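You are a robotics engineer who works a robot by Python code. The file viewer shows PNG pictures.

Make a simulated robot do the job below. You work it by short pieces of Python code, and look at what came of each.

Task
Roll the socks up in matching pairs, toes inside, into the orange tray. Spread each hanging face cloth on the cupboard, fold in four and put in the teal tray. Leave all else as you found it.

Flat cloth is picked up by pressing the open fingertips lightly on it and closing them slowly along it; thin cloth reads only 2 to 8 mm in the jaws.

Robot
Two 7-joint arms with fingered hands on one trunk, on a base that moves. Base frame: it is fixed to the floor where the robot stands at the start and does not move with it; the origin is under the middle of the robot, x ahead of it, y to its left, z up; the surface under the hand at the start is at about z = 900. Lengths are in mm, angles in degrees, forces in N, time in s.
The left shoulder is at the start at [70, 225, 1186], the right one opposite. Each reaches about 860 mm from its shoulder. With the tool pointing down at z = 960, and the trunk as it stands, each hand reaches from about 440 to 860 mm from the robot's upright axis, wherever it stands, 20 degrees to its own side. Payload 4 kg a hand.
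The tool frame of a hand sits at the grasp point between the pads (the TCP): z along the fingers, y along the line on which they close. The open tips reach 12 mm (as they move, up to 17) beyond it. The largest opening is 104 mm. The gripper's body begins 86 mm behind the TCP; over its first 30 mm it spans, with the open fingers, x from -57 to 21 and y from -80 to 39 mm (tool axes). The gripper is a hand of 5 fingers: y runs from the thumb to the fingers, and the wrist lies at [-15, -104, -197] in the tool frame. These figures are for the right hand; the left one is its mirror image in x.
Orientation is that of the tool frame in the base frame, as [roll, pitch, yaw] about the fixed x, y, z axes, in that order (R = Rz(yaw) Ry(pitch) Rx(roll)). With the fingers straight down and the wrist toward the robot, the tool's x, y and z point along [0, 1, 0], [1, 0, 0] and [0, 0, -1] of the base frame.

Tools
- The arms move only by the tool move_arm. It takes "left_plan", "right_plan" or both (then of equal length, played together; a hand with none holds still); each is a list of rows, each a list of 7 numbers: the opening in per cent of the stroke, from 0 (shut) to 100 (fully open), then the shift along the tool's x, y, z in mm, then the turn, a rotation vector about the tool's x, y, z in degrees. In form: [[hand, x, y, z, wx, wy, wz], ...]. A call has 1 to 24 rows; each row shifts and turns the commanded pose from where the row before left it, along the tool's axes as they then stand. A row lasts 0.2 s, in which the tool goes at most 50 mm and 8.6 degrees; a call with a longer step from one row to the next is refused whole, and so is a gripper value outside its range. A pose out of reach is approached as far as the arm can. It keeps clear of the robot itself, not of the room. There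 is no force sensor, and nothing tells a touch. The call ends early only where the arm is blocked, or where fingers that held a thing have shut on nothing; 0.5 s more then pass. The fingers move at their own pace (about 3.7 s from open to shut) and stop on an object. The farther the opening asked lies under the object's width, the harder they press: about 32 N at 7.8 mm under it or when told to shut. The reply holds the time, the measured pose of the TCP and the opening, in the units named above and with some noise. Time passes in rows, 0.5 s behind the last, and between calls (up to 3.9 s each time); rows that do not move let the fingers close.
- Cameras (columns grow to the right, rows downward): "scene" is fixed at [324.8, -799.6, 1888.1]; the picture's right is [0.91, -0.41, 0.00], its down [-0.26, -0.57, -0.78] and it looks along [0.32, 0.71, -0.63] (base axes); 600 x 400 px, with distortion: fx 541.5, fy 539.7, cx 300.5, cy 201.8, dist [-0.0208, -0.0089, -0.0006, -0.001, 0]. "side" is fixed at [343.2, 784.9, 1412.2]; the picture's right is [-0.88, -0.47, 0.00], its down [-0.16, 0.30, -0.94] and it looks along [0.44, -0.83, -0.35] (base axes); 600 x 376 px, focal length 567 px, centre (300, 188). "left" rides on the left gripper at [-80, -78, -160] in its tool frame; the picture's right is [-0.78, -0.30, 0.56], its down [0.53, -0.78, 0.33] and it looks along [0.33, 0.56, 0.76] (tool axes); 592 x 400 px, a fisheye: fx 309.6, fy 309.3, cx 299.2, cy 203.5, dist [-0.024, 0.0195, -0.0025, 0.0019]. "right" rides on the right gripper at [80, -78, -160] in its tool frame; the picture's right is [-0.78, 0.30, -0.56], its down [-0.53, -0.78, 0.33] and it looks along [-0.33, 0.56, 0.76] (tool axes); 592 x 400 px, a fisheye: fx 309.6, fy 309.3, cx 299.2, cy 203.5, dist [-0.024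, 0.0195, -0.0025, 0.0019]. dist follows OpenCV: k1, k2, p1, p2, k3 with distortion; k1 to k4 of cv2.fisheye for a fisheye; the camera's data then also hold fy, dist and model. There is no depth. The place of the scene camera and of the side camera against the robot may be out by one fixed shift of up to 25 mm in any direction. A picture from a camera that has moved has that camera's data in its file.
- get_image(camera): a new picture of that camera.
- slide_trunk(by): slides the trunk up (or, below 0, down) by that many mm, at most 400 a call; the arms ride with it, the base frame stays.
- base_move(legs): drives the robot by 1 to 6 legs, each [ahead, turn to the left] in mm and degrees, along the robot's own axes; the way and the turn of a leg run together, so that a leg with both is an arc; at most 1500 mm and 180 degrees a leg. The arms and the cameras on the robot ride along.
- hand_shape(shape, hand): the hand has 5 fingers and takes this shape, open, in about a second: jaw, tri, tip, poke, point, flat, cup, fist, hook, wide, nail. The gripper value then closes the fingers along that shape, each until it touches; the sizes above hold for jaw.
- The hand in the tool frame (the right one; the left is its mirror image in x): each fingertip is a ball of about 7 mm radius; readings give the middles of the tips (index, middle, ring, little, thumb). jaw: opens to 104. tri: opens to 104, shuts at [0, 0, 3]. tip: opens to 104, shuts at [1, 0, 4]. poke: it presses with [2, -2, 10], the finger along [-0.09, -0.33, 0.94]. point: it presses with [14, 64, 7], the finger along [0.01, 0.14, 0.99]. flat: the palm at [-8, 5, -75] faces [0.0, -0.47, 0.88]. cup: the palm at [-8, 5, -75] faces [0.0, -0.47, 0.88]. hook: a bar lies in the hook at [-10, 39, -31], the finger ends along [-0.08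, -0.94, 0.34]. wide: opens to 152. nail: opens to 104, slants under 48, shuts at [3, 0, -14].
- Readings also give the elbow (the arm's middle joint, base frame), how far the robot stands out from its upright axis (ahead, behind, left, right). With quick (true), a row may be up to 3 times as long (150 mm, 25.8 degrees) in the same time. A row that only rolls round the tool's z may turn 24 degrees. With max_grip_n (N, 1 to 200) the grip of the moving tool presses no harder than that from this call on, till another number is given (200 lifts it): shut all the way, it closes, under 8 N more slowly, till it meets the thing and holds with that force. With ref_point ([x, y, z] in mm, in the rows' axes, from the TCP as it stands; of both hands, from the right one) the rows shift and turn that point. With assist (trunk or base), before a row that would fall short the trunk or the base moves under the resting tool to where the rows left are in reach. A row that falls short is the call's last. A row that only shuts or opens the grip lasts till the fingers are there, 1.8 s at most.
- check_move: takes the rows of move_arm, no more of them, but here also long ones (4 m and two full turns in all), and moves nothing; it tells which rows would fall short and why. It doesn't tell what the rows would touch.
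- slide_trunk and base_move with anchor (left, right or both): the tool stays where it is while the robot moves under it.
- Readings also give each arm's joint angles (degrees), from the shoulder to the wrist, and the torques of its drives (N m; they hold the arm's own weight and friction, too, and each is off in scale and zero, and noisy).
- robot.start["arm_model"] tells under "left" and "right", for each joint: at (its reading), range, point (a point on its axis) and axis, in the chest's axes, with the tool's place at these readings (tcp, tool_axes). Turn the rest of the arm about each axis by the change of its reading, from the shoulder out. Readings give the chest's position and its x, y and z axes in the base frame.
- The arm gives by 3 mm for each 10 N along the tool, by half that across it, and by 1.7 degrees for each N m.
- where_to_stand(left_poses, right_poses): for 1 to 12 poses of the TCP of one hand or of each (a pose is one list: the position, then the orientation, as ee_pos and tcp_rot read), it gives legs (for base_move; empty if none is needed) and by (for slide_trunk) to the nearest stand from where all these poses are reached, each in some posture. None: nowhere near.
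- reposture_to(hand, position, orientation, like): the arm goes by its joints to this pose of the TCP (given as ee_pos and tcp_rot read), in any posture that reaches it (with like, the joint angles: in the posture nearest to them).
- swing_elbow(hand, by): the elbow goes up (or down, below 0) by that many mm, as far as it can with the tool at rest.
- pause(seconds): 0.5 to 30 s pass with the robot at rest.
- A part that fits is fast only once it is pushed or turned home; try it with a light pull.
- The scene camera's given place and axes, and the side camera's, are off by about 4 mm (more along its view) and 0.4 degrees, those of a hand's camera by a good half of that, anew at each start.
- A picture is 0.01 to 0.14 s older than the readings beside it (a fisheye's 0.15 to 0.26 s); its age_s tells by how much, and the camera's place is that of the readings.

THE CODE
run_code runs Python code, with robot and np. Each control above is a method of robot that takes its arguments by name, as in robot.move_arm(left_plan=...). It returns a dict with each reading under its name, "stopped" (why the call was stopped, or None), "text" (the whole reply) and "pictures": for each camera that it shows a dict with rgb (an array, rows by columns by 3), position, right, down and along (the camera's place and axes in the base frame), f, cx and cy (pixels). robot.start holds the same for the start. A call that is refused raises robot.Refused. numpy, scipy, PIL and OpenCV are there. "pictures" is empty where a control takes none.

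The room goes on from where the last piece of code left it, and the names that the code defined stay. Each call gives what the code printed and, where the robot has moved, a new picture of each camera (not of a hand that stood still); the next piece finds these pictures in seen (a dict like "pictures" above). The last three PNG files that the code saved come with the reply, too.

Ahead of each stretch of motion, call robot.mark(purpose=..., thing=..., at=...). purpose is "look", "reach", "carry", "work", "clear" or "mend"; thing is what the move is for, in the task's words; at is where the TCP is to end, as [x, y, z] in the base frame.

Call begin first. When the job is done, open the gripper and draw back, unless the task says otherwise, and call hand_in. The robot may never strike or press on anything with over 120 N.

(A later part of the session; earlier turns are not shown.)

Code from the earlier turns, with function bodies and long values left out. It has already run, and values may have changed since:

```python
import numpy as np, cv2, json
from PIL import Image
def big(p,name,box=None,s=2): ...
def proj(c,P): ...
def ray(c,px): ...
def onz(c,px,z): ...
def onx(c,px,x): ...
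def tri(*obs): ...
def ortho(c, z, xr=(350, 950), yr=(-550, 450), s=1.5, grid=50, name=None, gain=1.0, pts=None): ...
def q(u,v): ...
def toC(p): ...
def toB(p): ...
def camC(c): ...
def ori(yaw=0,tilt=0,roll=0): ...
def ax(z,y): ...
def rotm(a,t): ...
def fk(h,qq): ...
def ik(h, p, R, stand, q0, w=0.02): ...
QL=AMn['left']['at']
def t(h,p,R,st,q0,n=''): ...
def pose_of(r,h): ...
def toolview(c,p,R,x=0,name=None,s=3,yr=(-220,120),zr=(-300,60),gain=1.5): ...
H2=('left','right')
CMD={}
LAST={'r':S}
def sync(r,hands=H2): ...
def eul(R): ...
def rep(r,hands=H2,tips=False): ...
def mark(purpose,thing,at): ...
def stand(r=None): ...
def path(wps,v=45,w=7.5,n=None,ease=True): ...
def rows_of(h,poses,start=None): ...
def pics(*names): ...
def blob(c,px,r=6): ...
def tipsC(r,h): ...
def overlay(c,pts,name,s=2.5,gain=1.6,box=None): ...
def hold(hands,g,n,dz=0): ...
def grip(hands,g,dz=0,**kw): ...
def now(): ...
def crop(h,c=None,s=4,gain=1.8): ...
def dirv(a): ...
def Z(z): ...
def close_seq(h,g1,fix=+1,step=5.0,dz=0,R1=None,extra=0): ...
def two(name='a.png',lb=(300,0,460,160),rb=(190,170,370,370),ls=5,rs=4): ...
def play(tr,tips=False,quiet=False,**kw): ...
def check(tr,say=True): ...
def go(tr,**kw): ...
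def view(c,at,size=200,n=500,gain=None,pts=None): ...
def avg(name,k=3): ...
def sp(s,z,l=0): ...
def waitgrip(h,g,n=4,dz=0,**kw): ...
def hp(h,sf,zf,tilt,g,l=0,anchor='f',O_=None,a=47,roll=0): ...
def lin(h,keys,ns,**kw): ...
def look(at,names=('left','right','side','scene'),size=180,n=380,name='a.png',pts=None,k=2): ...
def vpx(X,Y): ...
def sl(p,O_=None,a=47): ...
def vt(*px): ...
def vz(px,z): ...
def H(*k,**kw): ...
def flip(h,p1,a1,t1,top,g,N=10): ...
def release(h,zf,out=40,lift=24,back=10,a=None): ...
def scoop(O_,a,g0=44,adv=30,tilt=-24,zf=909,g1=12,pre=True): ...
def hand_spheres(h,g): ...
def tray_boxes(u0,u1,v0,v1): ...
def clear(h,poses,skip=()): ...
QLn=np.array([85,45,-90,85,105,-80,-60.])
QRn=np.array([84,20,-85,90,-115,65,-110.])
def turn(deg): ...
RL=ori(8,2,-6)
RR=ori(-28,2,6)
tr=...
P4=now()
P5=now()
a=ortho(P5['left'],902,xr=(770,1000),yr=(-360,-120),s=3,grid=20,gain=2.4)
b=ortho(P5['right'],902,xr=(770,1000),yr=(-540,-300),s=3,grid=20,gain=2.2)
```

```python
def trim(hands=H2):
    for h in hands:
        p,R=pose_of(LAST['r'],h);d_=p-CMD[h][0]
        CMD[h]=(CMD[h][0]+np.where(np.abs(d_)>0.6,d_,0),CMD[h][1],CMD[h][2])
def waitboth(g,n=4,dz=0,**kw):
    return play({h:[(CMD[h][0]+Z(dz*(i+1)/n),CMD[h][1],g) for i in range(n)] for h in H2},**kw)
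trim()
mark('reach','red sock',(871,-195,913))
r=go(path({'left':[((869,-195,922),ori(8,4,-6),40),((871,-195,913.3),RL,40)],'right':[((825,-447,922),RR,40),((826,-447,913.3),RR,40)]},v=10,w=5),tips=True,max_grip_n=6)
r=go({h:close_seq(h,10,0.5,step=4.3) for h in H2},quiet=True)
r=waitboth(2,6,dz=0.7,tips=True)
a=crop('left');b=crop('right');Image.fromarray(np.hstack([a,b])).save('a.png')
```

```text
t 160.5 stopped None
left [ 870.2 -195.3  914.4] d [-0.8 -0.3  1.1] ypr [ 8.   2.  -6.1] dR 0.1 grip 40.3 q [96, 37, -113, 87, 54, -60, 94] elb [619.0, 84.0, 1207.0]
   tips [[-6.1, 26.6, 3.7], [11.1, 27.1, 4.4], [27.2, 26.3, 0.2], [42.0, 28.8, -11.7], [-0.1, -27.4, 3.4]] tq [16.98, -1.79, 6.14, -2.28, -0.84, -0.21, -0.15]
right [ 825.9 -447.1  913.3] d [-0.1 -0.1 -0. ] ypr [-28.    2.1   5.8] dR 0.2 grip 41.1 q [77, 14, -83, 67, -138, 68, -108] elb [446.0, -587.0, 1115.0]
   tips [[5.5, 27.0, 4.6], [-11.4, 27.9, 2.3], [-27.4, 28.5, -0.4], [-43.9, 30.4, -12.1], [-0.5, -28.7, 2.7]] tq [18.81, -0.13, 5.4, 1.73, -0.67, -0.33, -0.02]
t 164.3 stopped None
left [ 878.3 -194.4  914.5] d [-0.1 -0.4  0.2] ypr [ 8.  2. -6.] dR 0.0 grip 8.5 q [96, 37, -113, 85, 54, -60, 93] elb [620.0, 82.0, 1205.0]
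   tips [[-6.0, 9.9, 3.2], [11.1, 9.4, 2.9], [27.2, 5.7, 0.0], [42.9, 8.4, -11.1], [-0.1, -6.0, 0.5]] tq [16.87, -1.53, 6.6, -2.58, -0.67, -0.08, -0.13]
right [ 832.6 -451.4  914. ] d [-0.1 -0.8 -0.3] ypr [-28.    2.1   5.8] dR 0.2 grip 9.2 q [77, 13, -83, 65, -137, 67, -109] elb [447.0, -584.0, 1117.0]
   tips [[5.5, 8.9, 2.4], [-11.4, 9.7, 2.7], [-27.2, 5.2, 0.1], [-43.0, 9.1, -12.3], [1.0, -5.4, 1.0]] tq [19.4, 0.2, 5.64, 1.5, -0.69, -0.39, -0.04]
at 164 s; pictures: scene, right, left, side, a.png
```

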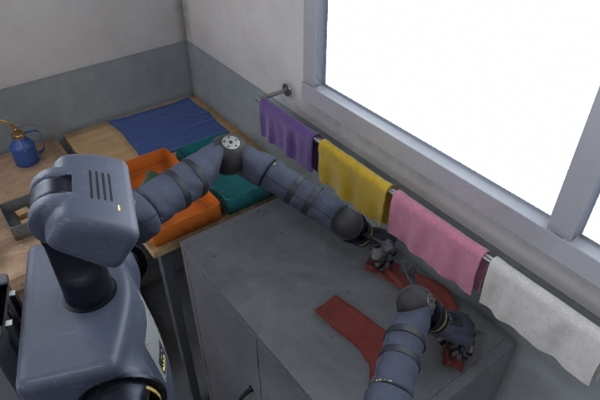

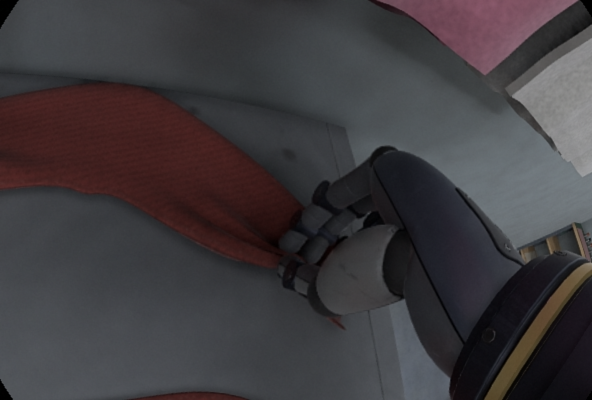

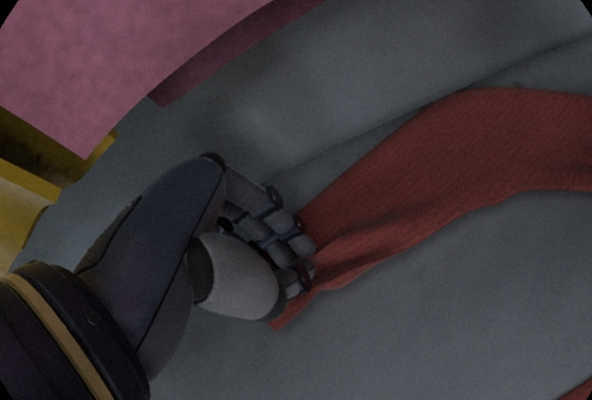

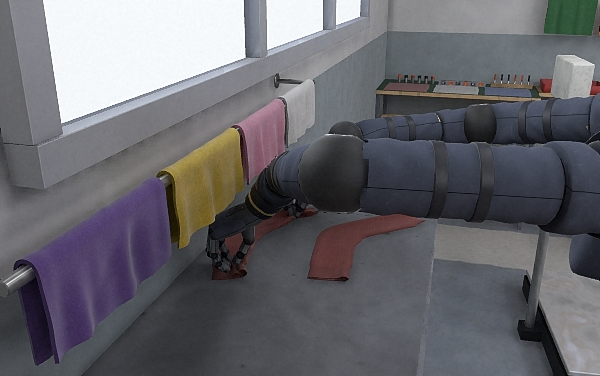

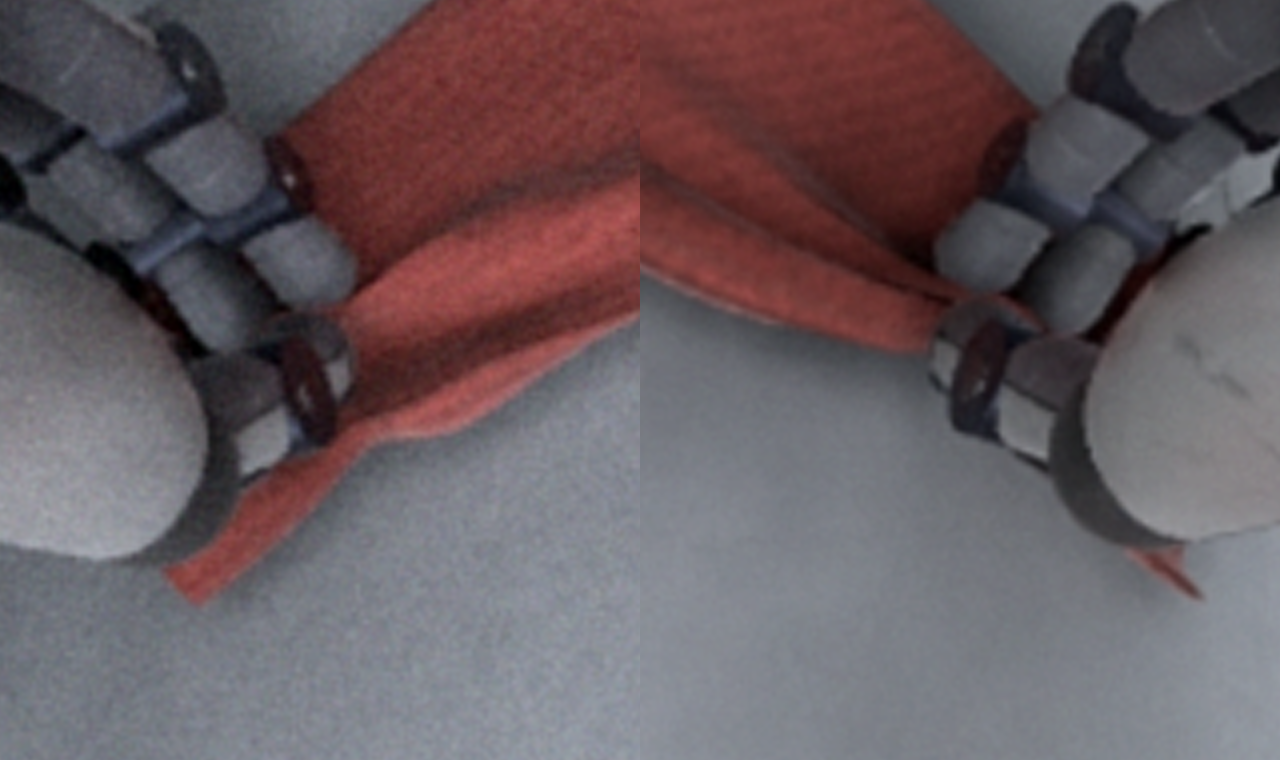

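```python
mark('carry','red sock',(691,-239,916))
r=go(path({'left':[((872,-196,930),ori(8,5,-6),2),((830,-207,955),ori(5,6,-6),2)],'right':[((826,-452,930),RR,2),((775,-461,955),ori(-31,2,6),2)]},v=[9,18],w=5),tips=True)
```

```text
t 166.2 stopped None
left [ 829.9 -207.3  955.4] d [-0.1 -0.3  0.4] ypr [ 4.9  5.9 -6. ] dR 0.2 grip 8.5 q [101, 40, -113, 100, 50, -66, 99] elb [611.0, 100.0, 1229.0]
   tips [[-6.0, 9.9, 3.2], [11.1, 9.4, 2.9], [27.2, 5.7, 0.0], [42.9, 8.4, -11.1], [-0.5, -5.2, 1.4]] tq [15.42, -2.48, 7.23, -2.5, -0.73, -0.13, -0.21]
right [ 774.8 -461.8  955.3] d [-0.2 -0.8  0.3] ypr [-31.    2.1   6. ] dR 0.1 grip 8.9 q [80, 22, -82, 85, -137, 78, -101] elb [421.0, -631.0, 1132.0]
   tips [[5.5, 8.9, 2.4], [-11.4, 9.7, 2.7], [-27.2, 5.2, 0.1], [-43.0, 7.9, -11.8], [1.0, -5.4, 1.0]] tq [18.76, -0.05, 6.83, 1.04, -0.71, -0.39, -0.08]
at 166 s; pictures: scene, right, left, side
```

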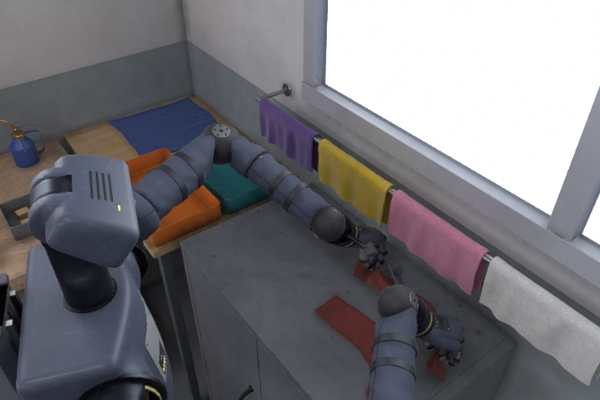

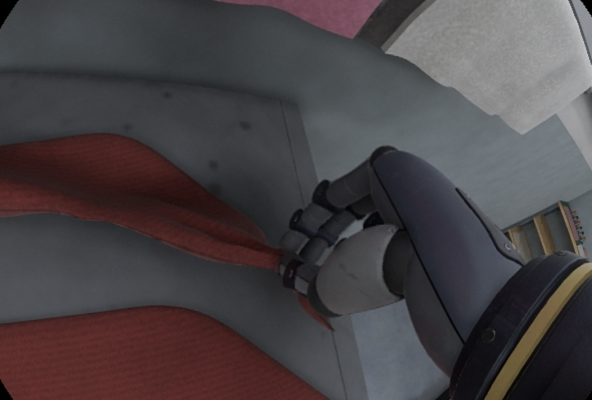

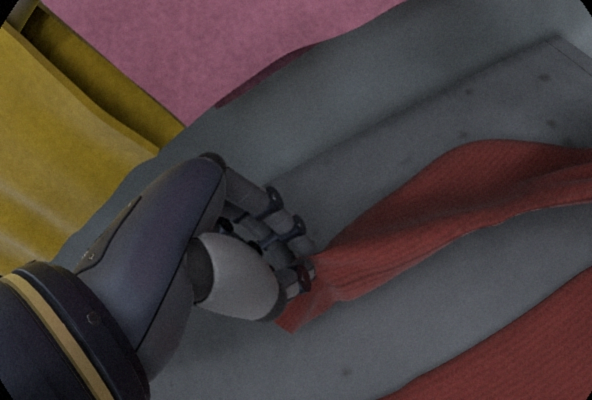

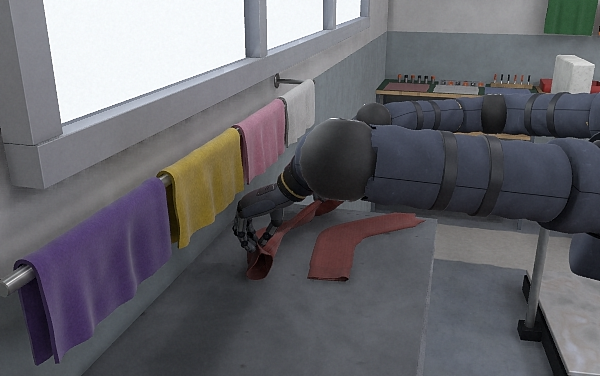

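```python
RL2=ori(-2,0,-6);RR2=ori(-38,0,6)
r=go(path({'left':[((735,-228,957),ori(0,2,-6),2),((703,-237,942),RL2,2),((691,-239,917),RL2,2)],'right':[((655,-478,957),ori(-36,1,6),2),((615,-484,942),RR2,2),((601,-485,917),RR2,2)]},v=[28,18,12],w=5),tips=True)
a=crop('left',s=3);b=crop('right',s=3)
mark('clear','red sock',(690,-239,970))
tr={h:close_seq(h,40,0.5,step=4.3,dz=-1.0) for h in H2}
r=go(tr,quiet=True)
r=go(path({'left':[(CMD['left'][0]+Z(25),RL2,44),((680,-262,985),ori(-30,0,-2),44)],'right':[(CMD['right'][0]+Z(25),RR2,44),((610,-560,1000),ori(-25,0,4),44)]},v=[14,30]))
Image.fromarray(np.hstack([a,b])).save('a.png')
```

```text
t 169.8 stopped None
left [ 690.9 -239.2  917.2] d [-0.1 -0.2  0.2] ypr [-1.8  0.1 -6. ] dR 0.2 grip 8.5 q [98, 38, -114, 120, 47, -74, 112] elb [616.0, 91.0, 1217.0]
   tips [[-6.0, 9.9, 3.2], [11.1, 9.4, 2.9], [27.2, 5.7, 0.0], [42.9, 8.4, -11.1], [-0.5, -5.2, 1.4]] tq [13.64, -1.43, 5.85, -1.6, -0.81, -0.23, -0.17]
right [ 600.8 -485.4  917.1] d [-0.2 -0.4  0.1] ypr [-38.   -0.1   5.8] dR 0.2 grip 8.5 q [72, 43, -84, 122, -142, 92, -81] elb [327.0, -708.0, 1108.0]
   tips [[5.5, 8.9, 2.4], [-11.3, 8.6, 2.8], [-27.2, 5.2, 0.1], [-43.0, 7.9, -11.8], [1.0, -5.4, 1.0]] tq [13.28, 1.32, 5.64, 1.52, -0.76, 0.09, -0.01]
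t 174.4 stopped None
left [ 679.8 -262.8  985.7] d [-0.2 -0.8  0.7] ypr [-30.1   0.1  -2.2] dR 0.2 grip 44.4 q [108, 41, -112, 121, 60, -61, 80] elb [602.0, 110.0, 1261.0]
right [ 609.9 -560.4 1000.7] d [-0.1 -0.4  0.7] ypr [-25.2   0.1   4. ] dR 0.2 grip 44.0 q [80, 56, -76, 119, -126, 81, -108] elb [270.0, -744.0, 1156.0]
at 174 s; pictures: scene, right, left, side, a.png
```

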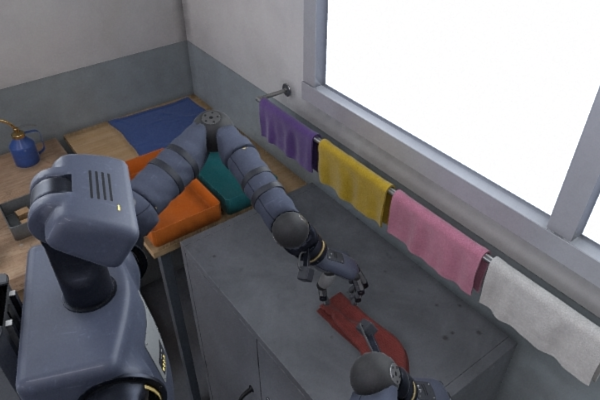

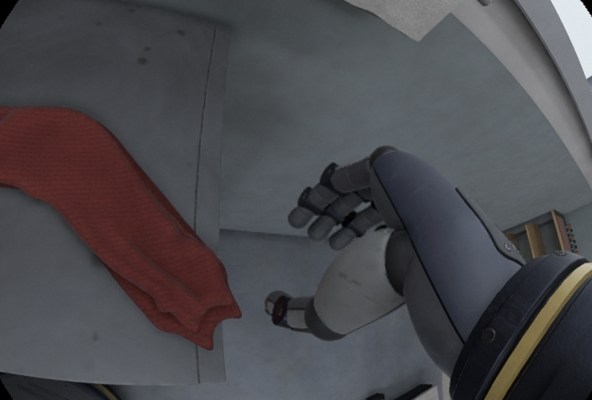

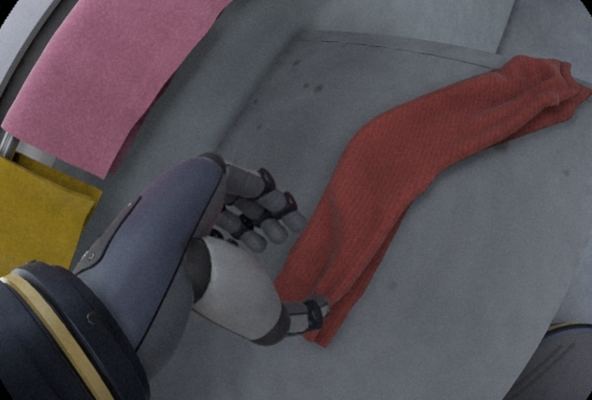

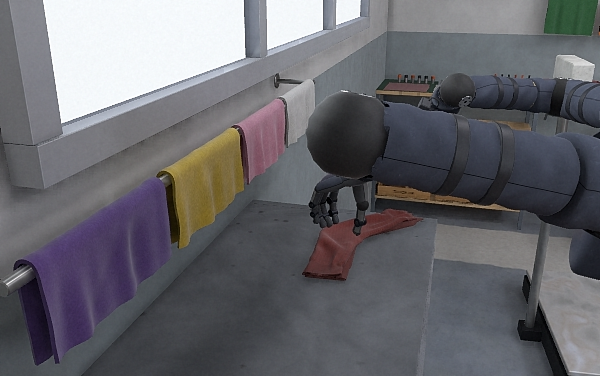

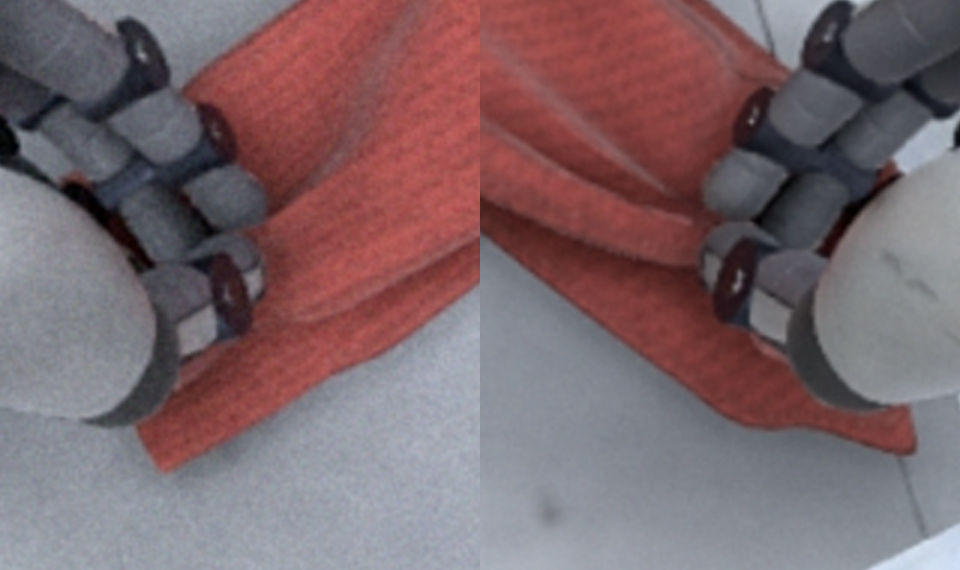

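```python
P=now()
a=ortho(P['right'],904,xr=(510,790),yr=(-590,-330),s=2.8,grid=20,gain=2);b=ortho(P['left'],904,xr=(510,790),yr=(-570,-170),s=2.0,grid=50,gain=2)
b=np.vstack([b,np.zeros((len(a)-len(b),b.shape[1],3),np.uint8)])
Image.fromarray(np.hstack([b,a])).save('a.png')
```

```text
at 174 s; pictures: a.png
```

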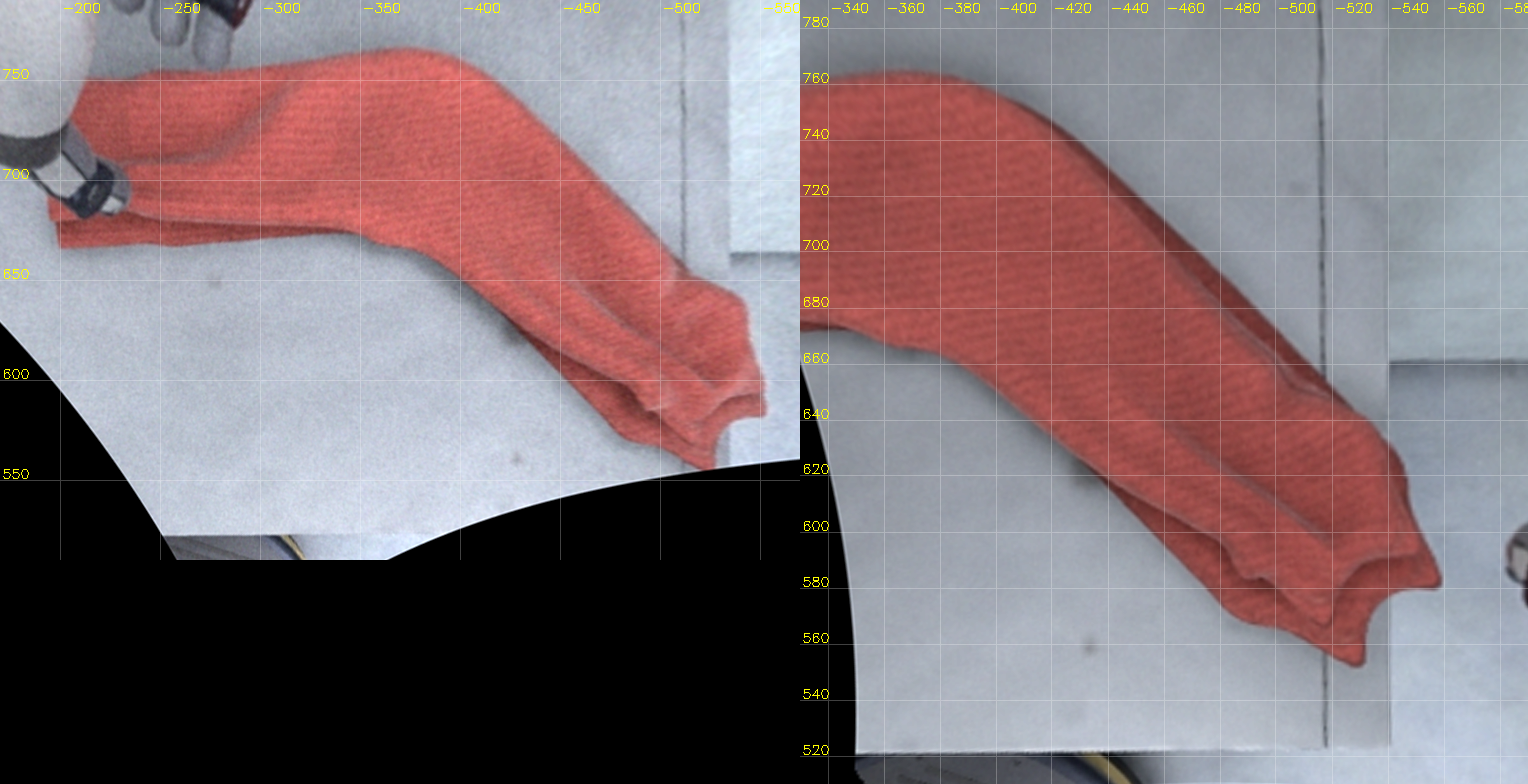

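```python
trim()
O=np.array([574,-536,0.]);AR=44;dR=dirv(AR);eR=dirv(AR-90)
def sp(s,z,l=0): return O+s*dR+l*eR+Z(z)
def sl(p,O_=None,a=None):
    O_=O if O_ is None else O_;a=a or AR;p=np.array(p)-O_;return np.round([p@dirv(a),p@dirv(a-90),p[2]],1)
tr=path({'left':[((655,-360,985),ori(-85,0),50),(sp(14,945,-3),ori(-134,-2),50),(sp(10,913.8,-3),ori(-136,-2),50)],
         'right':[((690,-660,1035),ori(-18,0,2),44),((740,-680,1045),ori(-12,0),44),((742,-680,1045),ori(-12,0),44)]},v=[40,35,10],w=8)
mark('reach','red socks',sp(10,913.8,-3))
r=go(tr,tips=True)
_,a=look(sp(20,905),name=None,names=('left','right'))
mark('work','red socks',sp(128,926))
r=go({'left':close_seq('left',10,-0.85,step=4.2)},quiet=True)
r=waitgrip('left',2,6,dz=0.6,tips=True)
_,b=look(sp(20,905),name=None,names=('left','right'));Image.fromarray(np.hstack([a,b])).save('a.png')
```

```text
t 179.1 stopped None
left [ 578.  -527.4  913.6] d [-1.1 -0.5 -0.2] ypr [-135.9   -2.2    0.2] dR 0.3 grip 50.0 q [84, -8, -94, 54, 118, -66, -64] elb [587.0, -170.0, 1149.0]
   tips [[-5.7, 30.9, 3.6], [10.9, 31.9, 3.2], [26.5, 32.6, 0.5], [42.0, 34.1, -12.4], [-0.2, -32.5, 2.2]] tq [17.07, -2.24, 5.43, -0.86, 0.4, 0.21, -0.18]
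right [ 740.9 -680.1 1044.4] d [-1.1 -0.1 -0.6] ypr [-12.   -0.1   0.3] dR 0.3 grip 44.0 q [86, 44, -73, 74, -111, 69, -155] elb [336.0, -714.0, 1175.0]
   tips [[6.2, 29.3, 4.1], [-11.6, 28.8, 4.6], [-27.2, 29.2, -0.2], [-43.4, 31.6, -11.8], [-0.8, -30.1, 3.0]] tq [17.86, 1.24, 6.58, 1.15, -0.32, -0.78, -0.01]
t 183.2 stopped None
left [ 590.2 -515.3  914.9] d [-1.2 -0.2 -0.1] ypr [-135.9   -2.2    0.2] dR 0.3 grip 11.1 q [84, -6, -94, 54, 118, -67, -65] elb [592.0, -159.0, 1149.0]
   tips [[-5.9, 8.5, 3.1], [10.0, 12.4, 2.9], [27.5, 7.6, 0.8], [42.4, 9.3, -12.0], [-1.7, -7.3, 1.2]] tq [17.14, -2.17, 6.26, -0.73, 0.61, 0.15, -0.24]
at 183 s; pictures: scene, right, left, side, a.png
```

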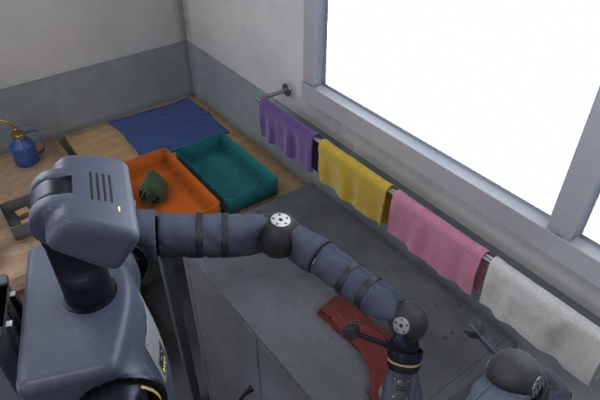

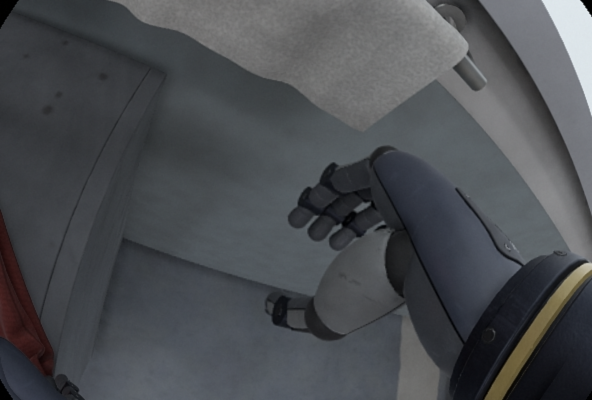

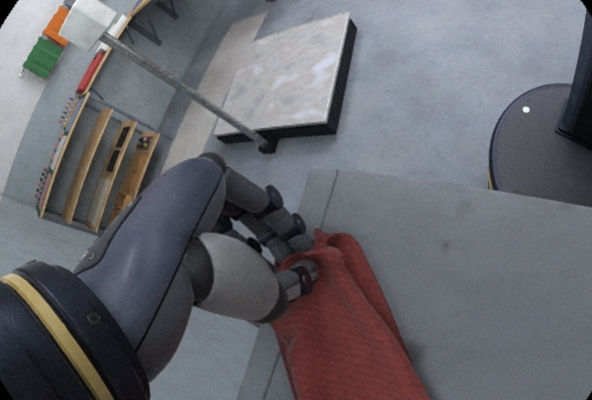

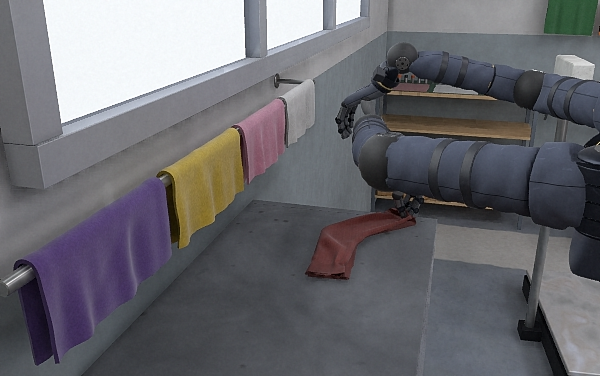

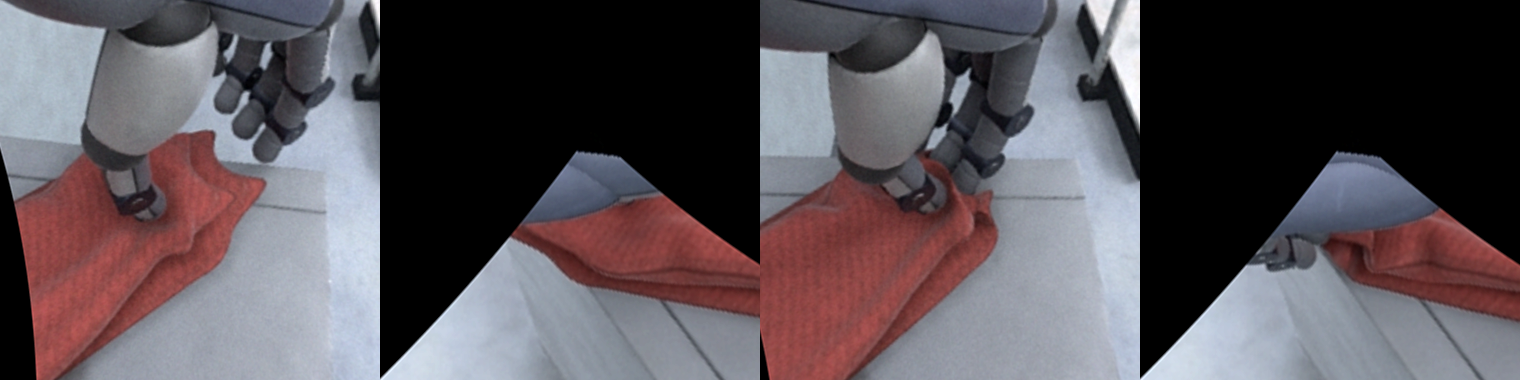

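```python
r=go(path({'left':[(sp(30,928,-2),ori(-136,3),2),(sp(50,950,0),ori(-136,13),2)]},v=10,w=6),tips=True)
look(sp(50,925),names=('left','right','side'),n=500);
```

```text
t 185.0 stopped None
left [ 609.2 -501.   949.6] d [-0.7  0.2 -0.4] ypr [-136.1   12.7   -0.2] dR 0.4 grip 9.2 q [80, 0, -84, 53, 126, -70, -74] elb [605.0, -125.0, 1131.0]
   tips [[-4.5, 8.4, 3.0], [11.4, 10.4, 3.2], [27.8, 6.3, 0.4], [42.1, 8.2, -12.1], [-0.5, -6.5, 1.7]] tq [17.77, -2.97, 5.62, 0.14, 0.72, 0.19, -0.17]
at 185 s; pictures: scene, left, side, a.png
```

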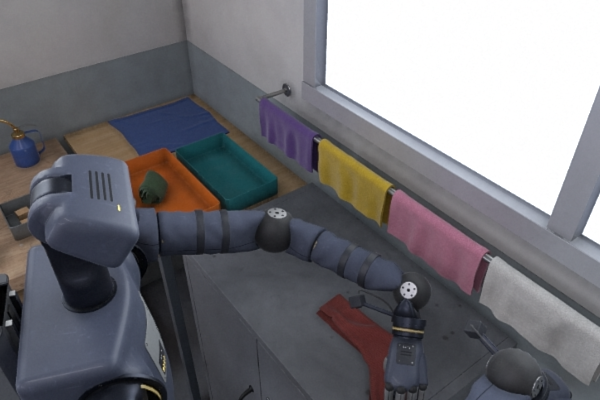

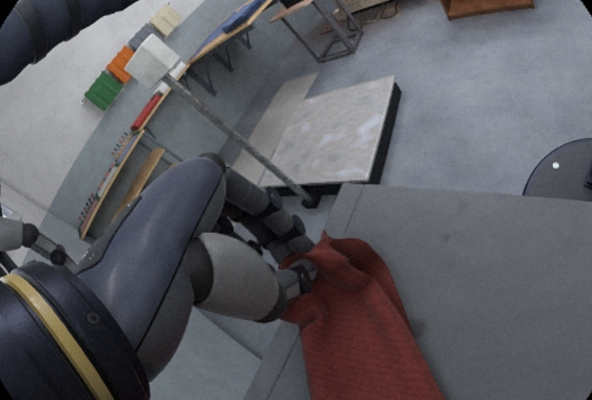

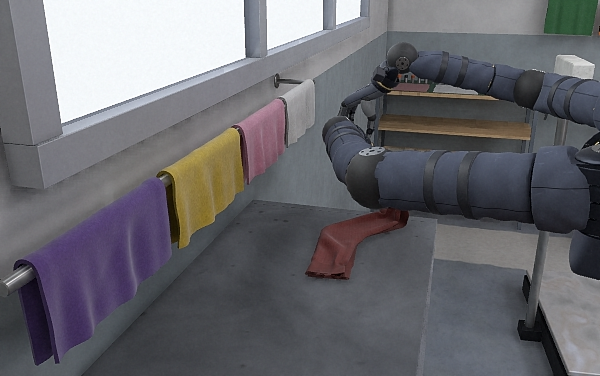

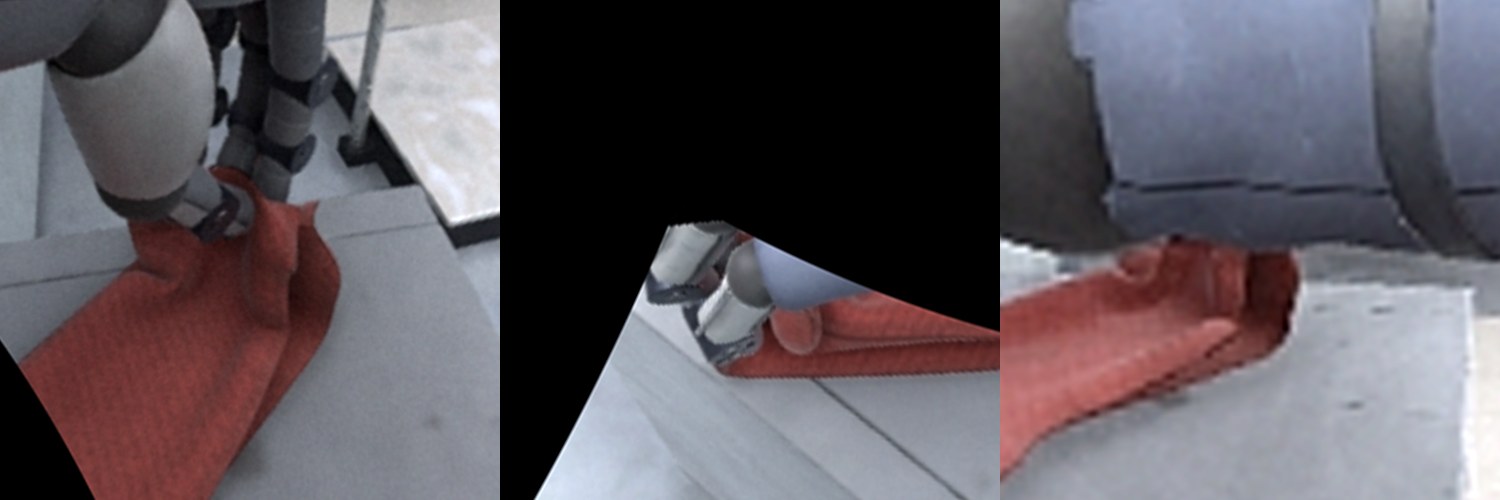

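```python
r=go(path({'left':[(sp(88,953,0),ori(-136,22),2),(sp(122,938,0),ori(-136,20),2),(sp(135,922,0),ori(-136,7),2)]},v=12,w=6),tips=True)
_,a=look(sp(110,915),names=('left','right','side','scene'),name=None,size=160)
mark('clear','red socks',sp(140,940))
kw=dict(O_=O,a=AR)
r=go({'left':lin('left',[(126.5,919.5,7,2,0),(126,917.5,0,22,0),(126,918.5,-8,36,0),(125,928,-8,40,0),(118,937,-10,44,0)],[4,3,2,2],**kw)})
_,b=look(sp(110,915),names=('left','right','side','scene'),name=None,size=160);Image.fromarray(np.vstack([a,b])).save('a.png')
```

```text
t 187.3 stopped None
left [ 671.2 -441.9  921.9] d [ 0.1  0.3 -0.1] ypr [-136.     6.9   -0.2] dR 0.2 grip 8.9 q [80, 5, -86, 49, 124, -76, -81] elb [614.0, -100.0, 1130.0]
   tips [[-4.5, 8.4, 3.0], [11.4, 10.4, 3.2], [27.8, 6.3, 0.4], [42.1, 8.2, -12.1], [-0.5, -6.5, 1.7]] tq [18.22, -2.32, 5.37, -0.82, 0.6, -0.09, -0.16]
t 191.5 stopped None
left [ 678.  -434.8  945.7] d [-1.  -0.2  0.2] ypr [-135.9  -10.1    0. ] dR 0.1 grip 42.9 q [89, 2, -93, 54, 116, -76, -70] elb [614.0, -114.0, 1177.0]
at 192 s; pictures: scene, left, side, a.png
```

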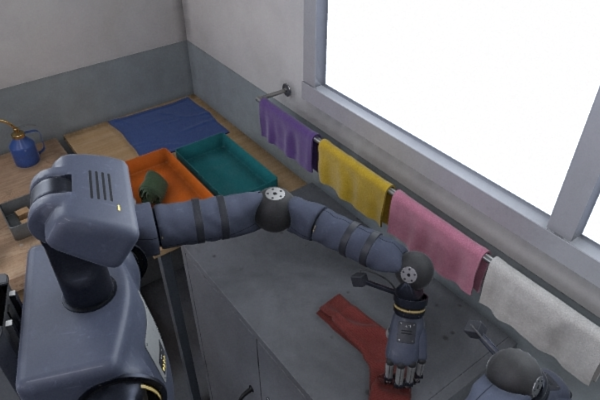

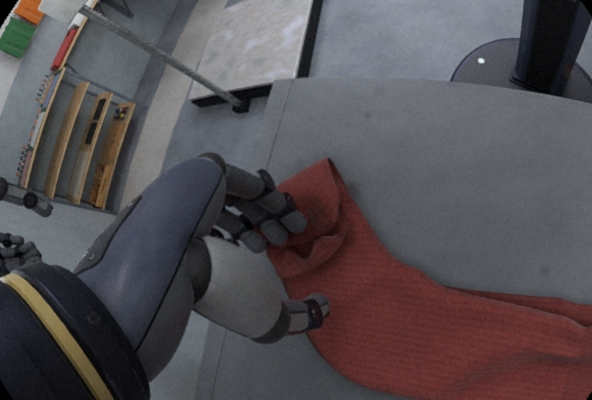

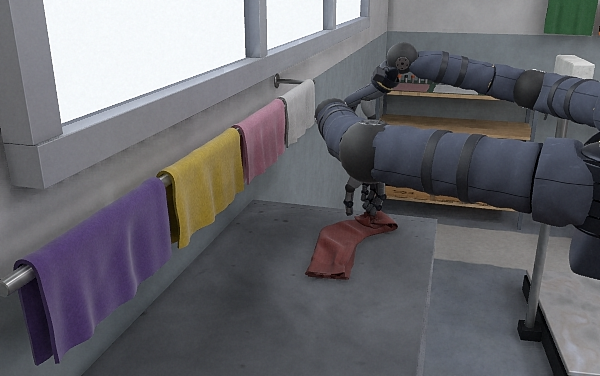

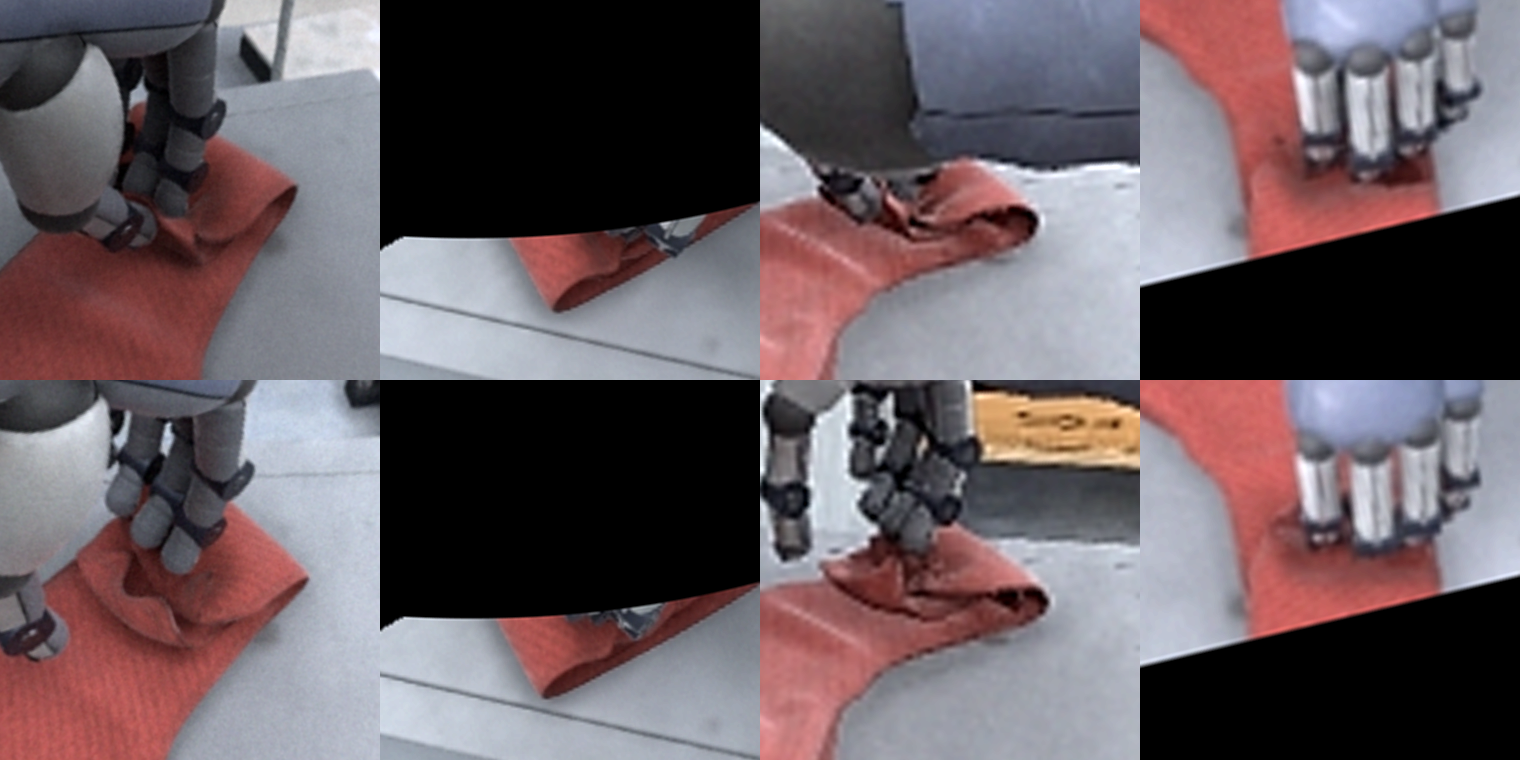

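```python
mark('reach','red socks',sp(85,924))
r=go({'left':lin('left',[(118,937,-10,44,0),(108,946,-13,44,0)],[2],**kw)},quiet=True)
cs,_=look(sp(110,915),names=('left','right','side'),size=160,n=480)
ortho(cs['left'],913,xr=(580,790),yr=(-530,-320),s=3.5,grid=20,gain=2,name='b.png');
```

```text
at 194 s; pictures: scene, left, side, a.png, b.png
```

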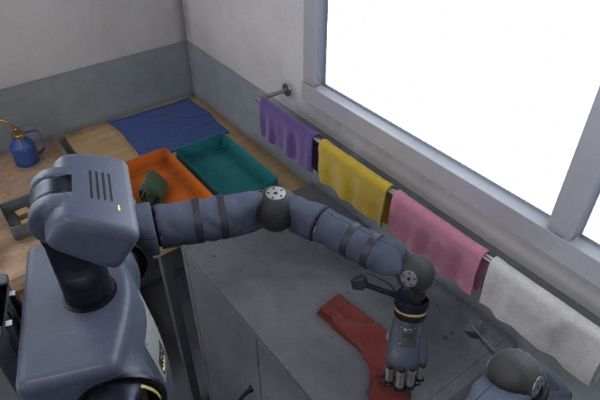

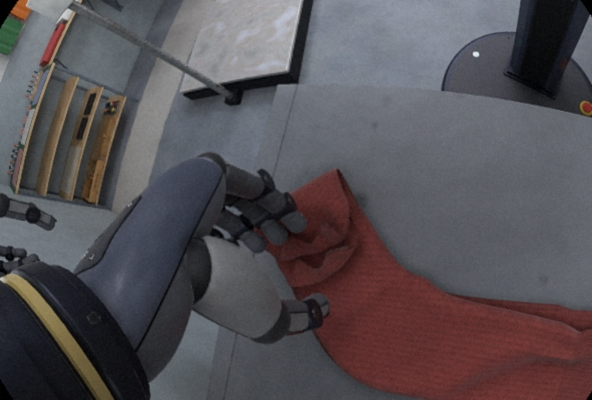

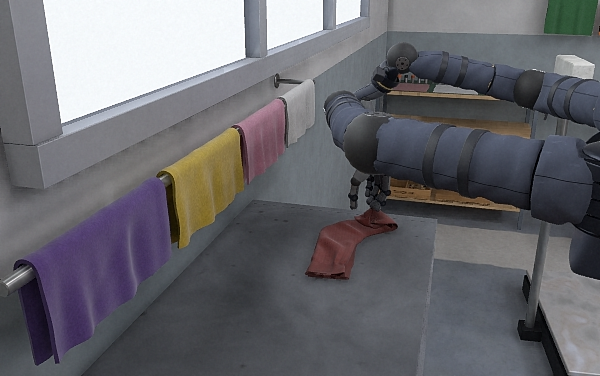

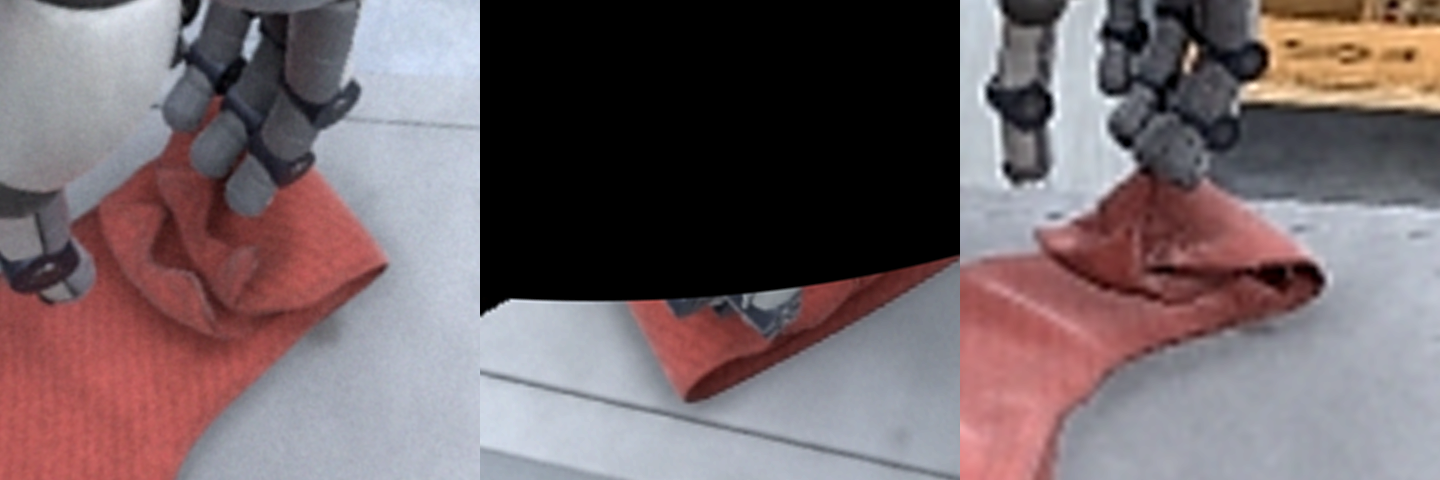

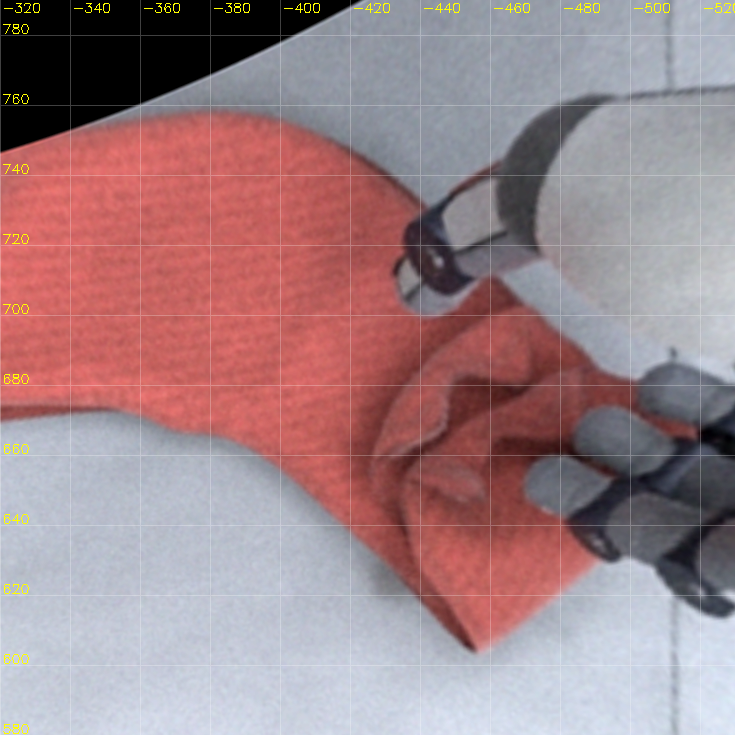

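```python
print(vz((688,400),912))
t1,t2=scoop((630,-488),39,g0=44,adv=32,tilt=-24,zf=908.8,g1=10)
r=go(t1)
_,a=look((650,-470,915),size=160,name=None,names=('left','side'))
mark('work','red socks',(703,-410,927))
r=go(t2,quiet=True);r=waitgrip('left',3,4,tips=True)
_,b=look((650,-470,915),size=160,name=None,names=('left','side'));Image.fromarray(np.hstack([a,b])).save('a.png')
```

```text
(array([ 655.7, -514.1,  912. ]), array([ 74. ,  40.9, 912. ]))
t 196.0 stopped None
left [ 638.8 -480.4  923.5] d [-0.6 -0.  -0.3] ypr [-1.41e+02 -2.40e+01 -1.00e-01] dR 0.1 grip 42.9 q [86, -11, -93, 49, 101, -80, -64] elb [580.0, -183.0, 1170.0]
t 199.5 stopped None
left [ 651.4 -470.3  917.4] d [-0.8 -0.3  0.5] ypr [-1.41e+02 -2.40e+01 -1.00e-01] dR 0.1 grip 10.7 q [86, -10, -93, 49, 100, -80, -66] elb [583.0, -176.0, 1166.0]
   tips [[-5.5, 11.4, 3.5], [11.3, 11.9, 3.0], [28.6, 8.3, 0.0], [42.2, 8.9, -11.7], [-0.6, -8.7, 2.0]] tq [17.47, -1.97, 4.7, -1.28, 0.13, -0.01, -0.22]
at 199 s; pictures: scene, left, side, a.png
```

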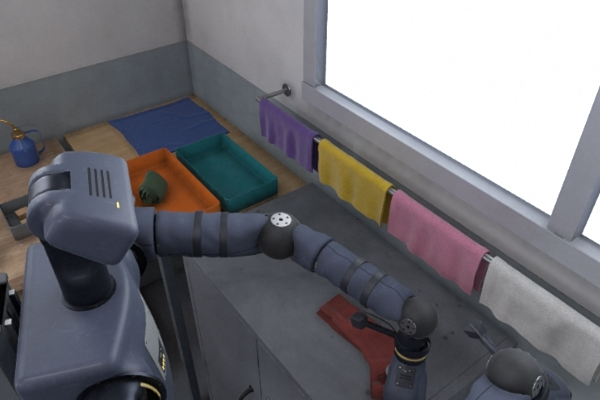

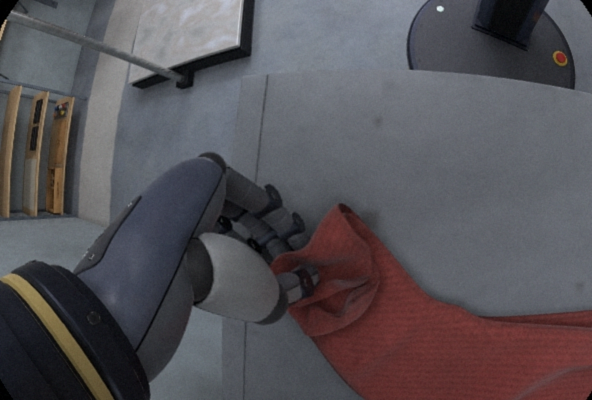

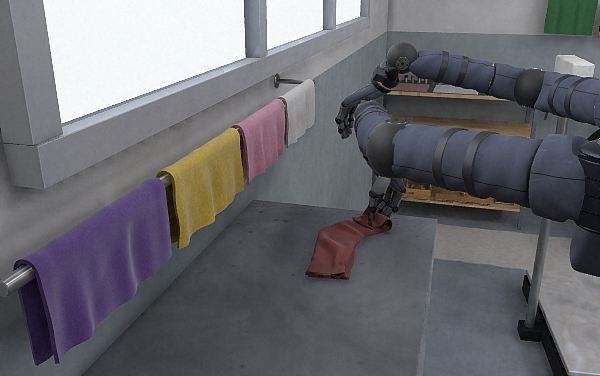

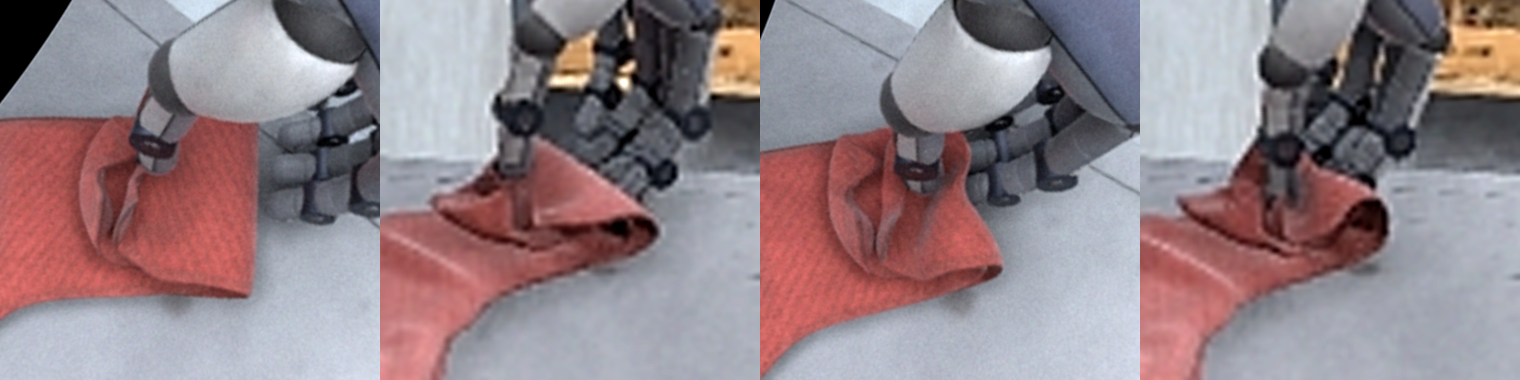

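```python
r=go({'left':flip('left',(706,-401,925),60,31,950,3,N=12)},tips=True)
_,a=look((698,-410,915),size=170,name=None,names=('left','side','scene'))
mark('clear','red socks',(710,-395,958))
r=go({'left':release('left',922)})
cs,b=look((698,-410,915),size=170,name=None,names=('left','side','scene'));Image.fromarray(np.vstack([a,b])).save('a.png')
ortho(cs['left'],915,xr=(610,790),yr=(-490,-180),s=3.5,grid=20,gain=2,name='b.png');
```

```text
t 202.4 stopped None
left [ 705.5 -400.9  925.3] d [-0.5  0.1  0.3] ypr [-120.1   31.2    0. ] dR 0.2 grip 8.5 q [63, 18, -64, 56, 127, -71, -83] elb [603.0, -16.0, 1056.0]
   tips [[-5.4, 11.2, 4.1], [11.5, 10.9, 3.4], [28.7, 5.9, 0.3], [42.0, 8.2, -11.8], [-0.2, -8.0, 1.7]] tq [18.31, -1.82, 5.01, 2.39, 0.81, 0.08, -0.15]
t 205.3 stopped None
left [ 709.4 -395.4  956.3] d [-0.1 -0.5 -0.4] ypr [-119.9  -13.9   -0.2] dR 0.2 grip 45.9 q [86, 10, -87, 62, 104, -76, -52] elb [625.0, -72.0, 1172.0]
at 205 s; pictures: scene, left, side, a.png, b.png
```

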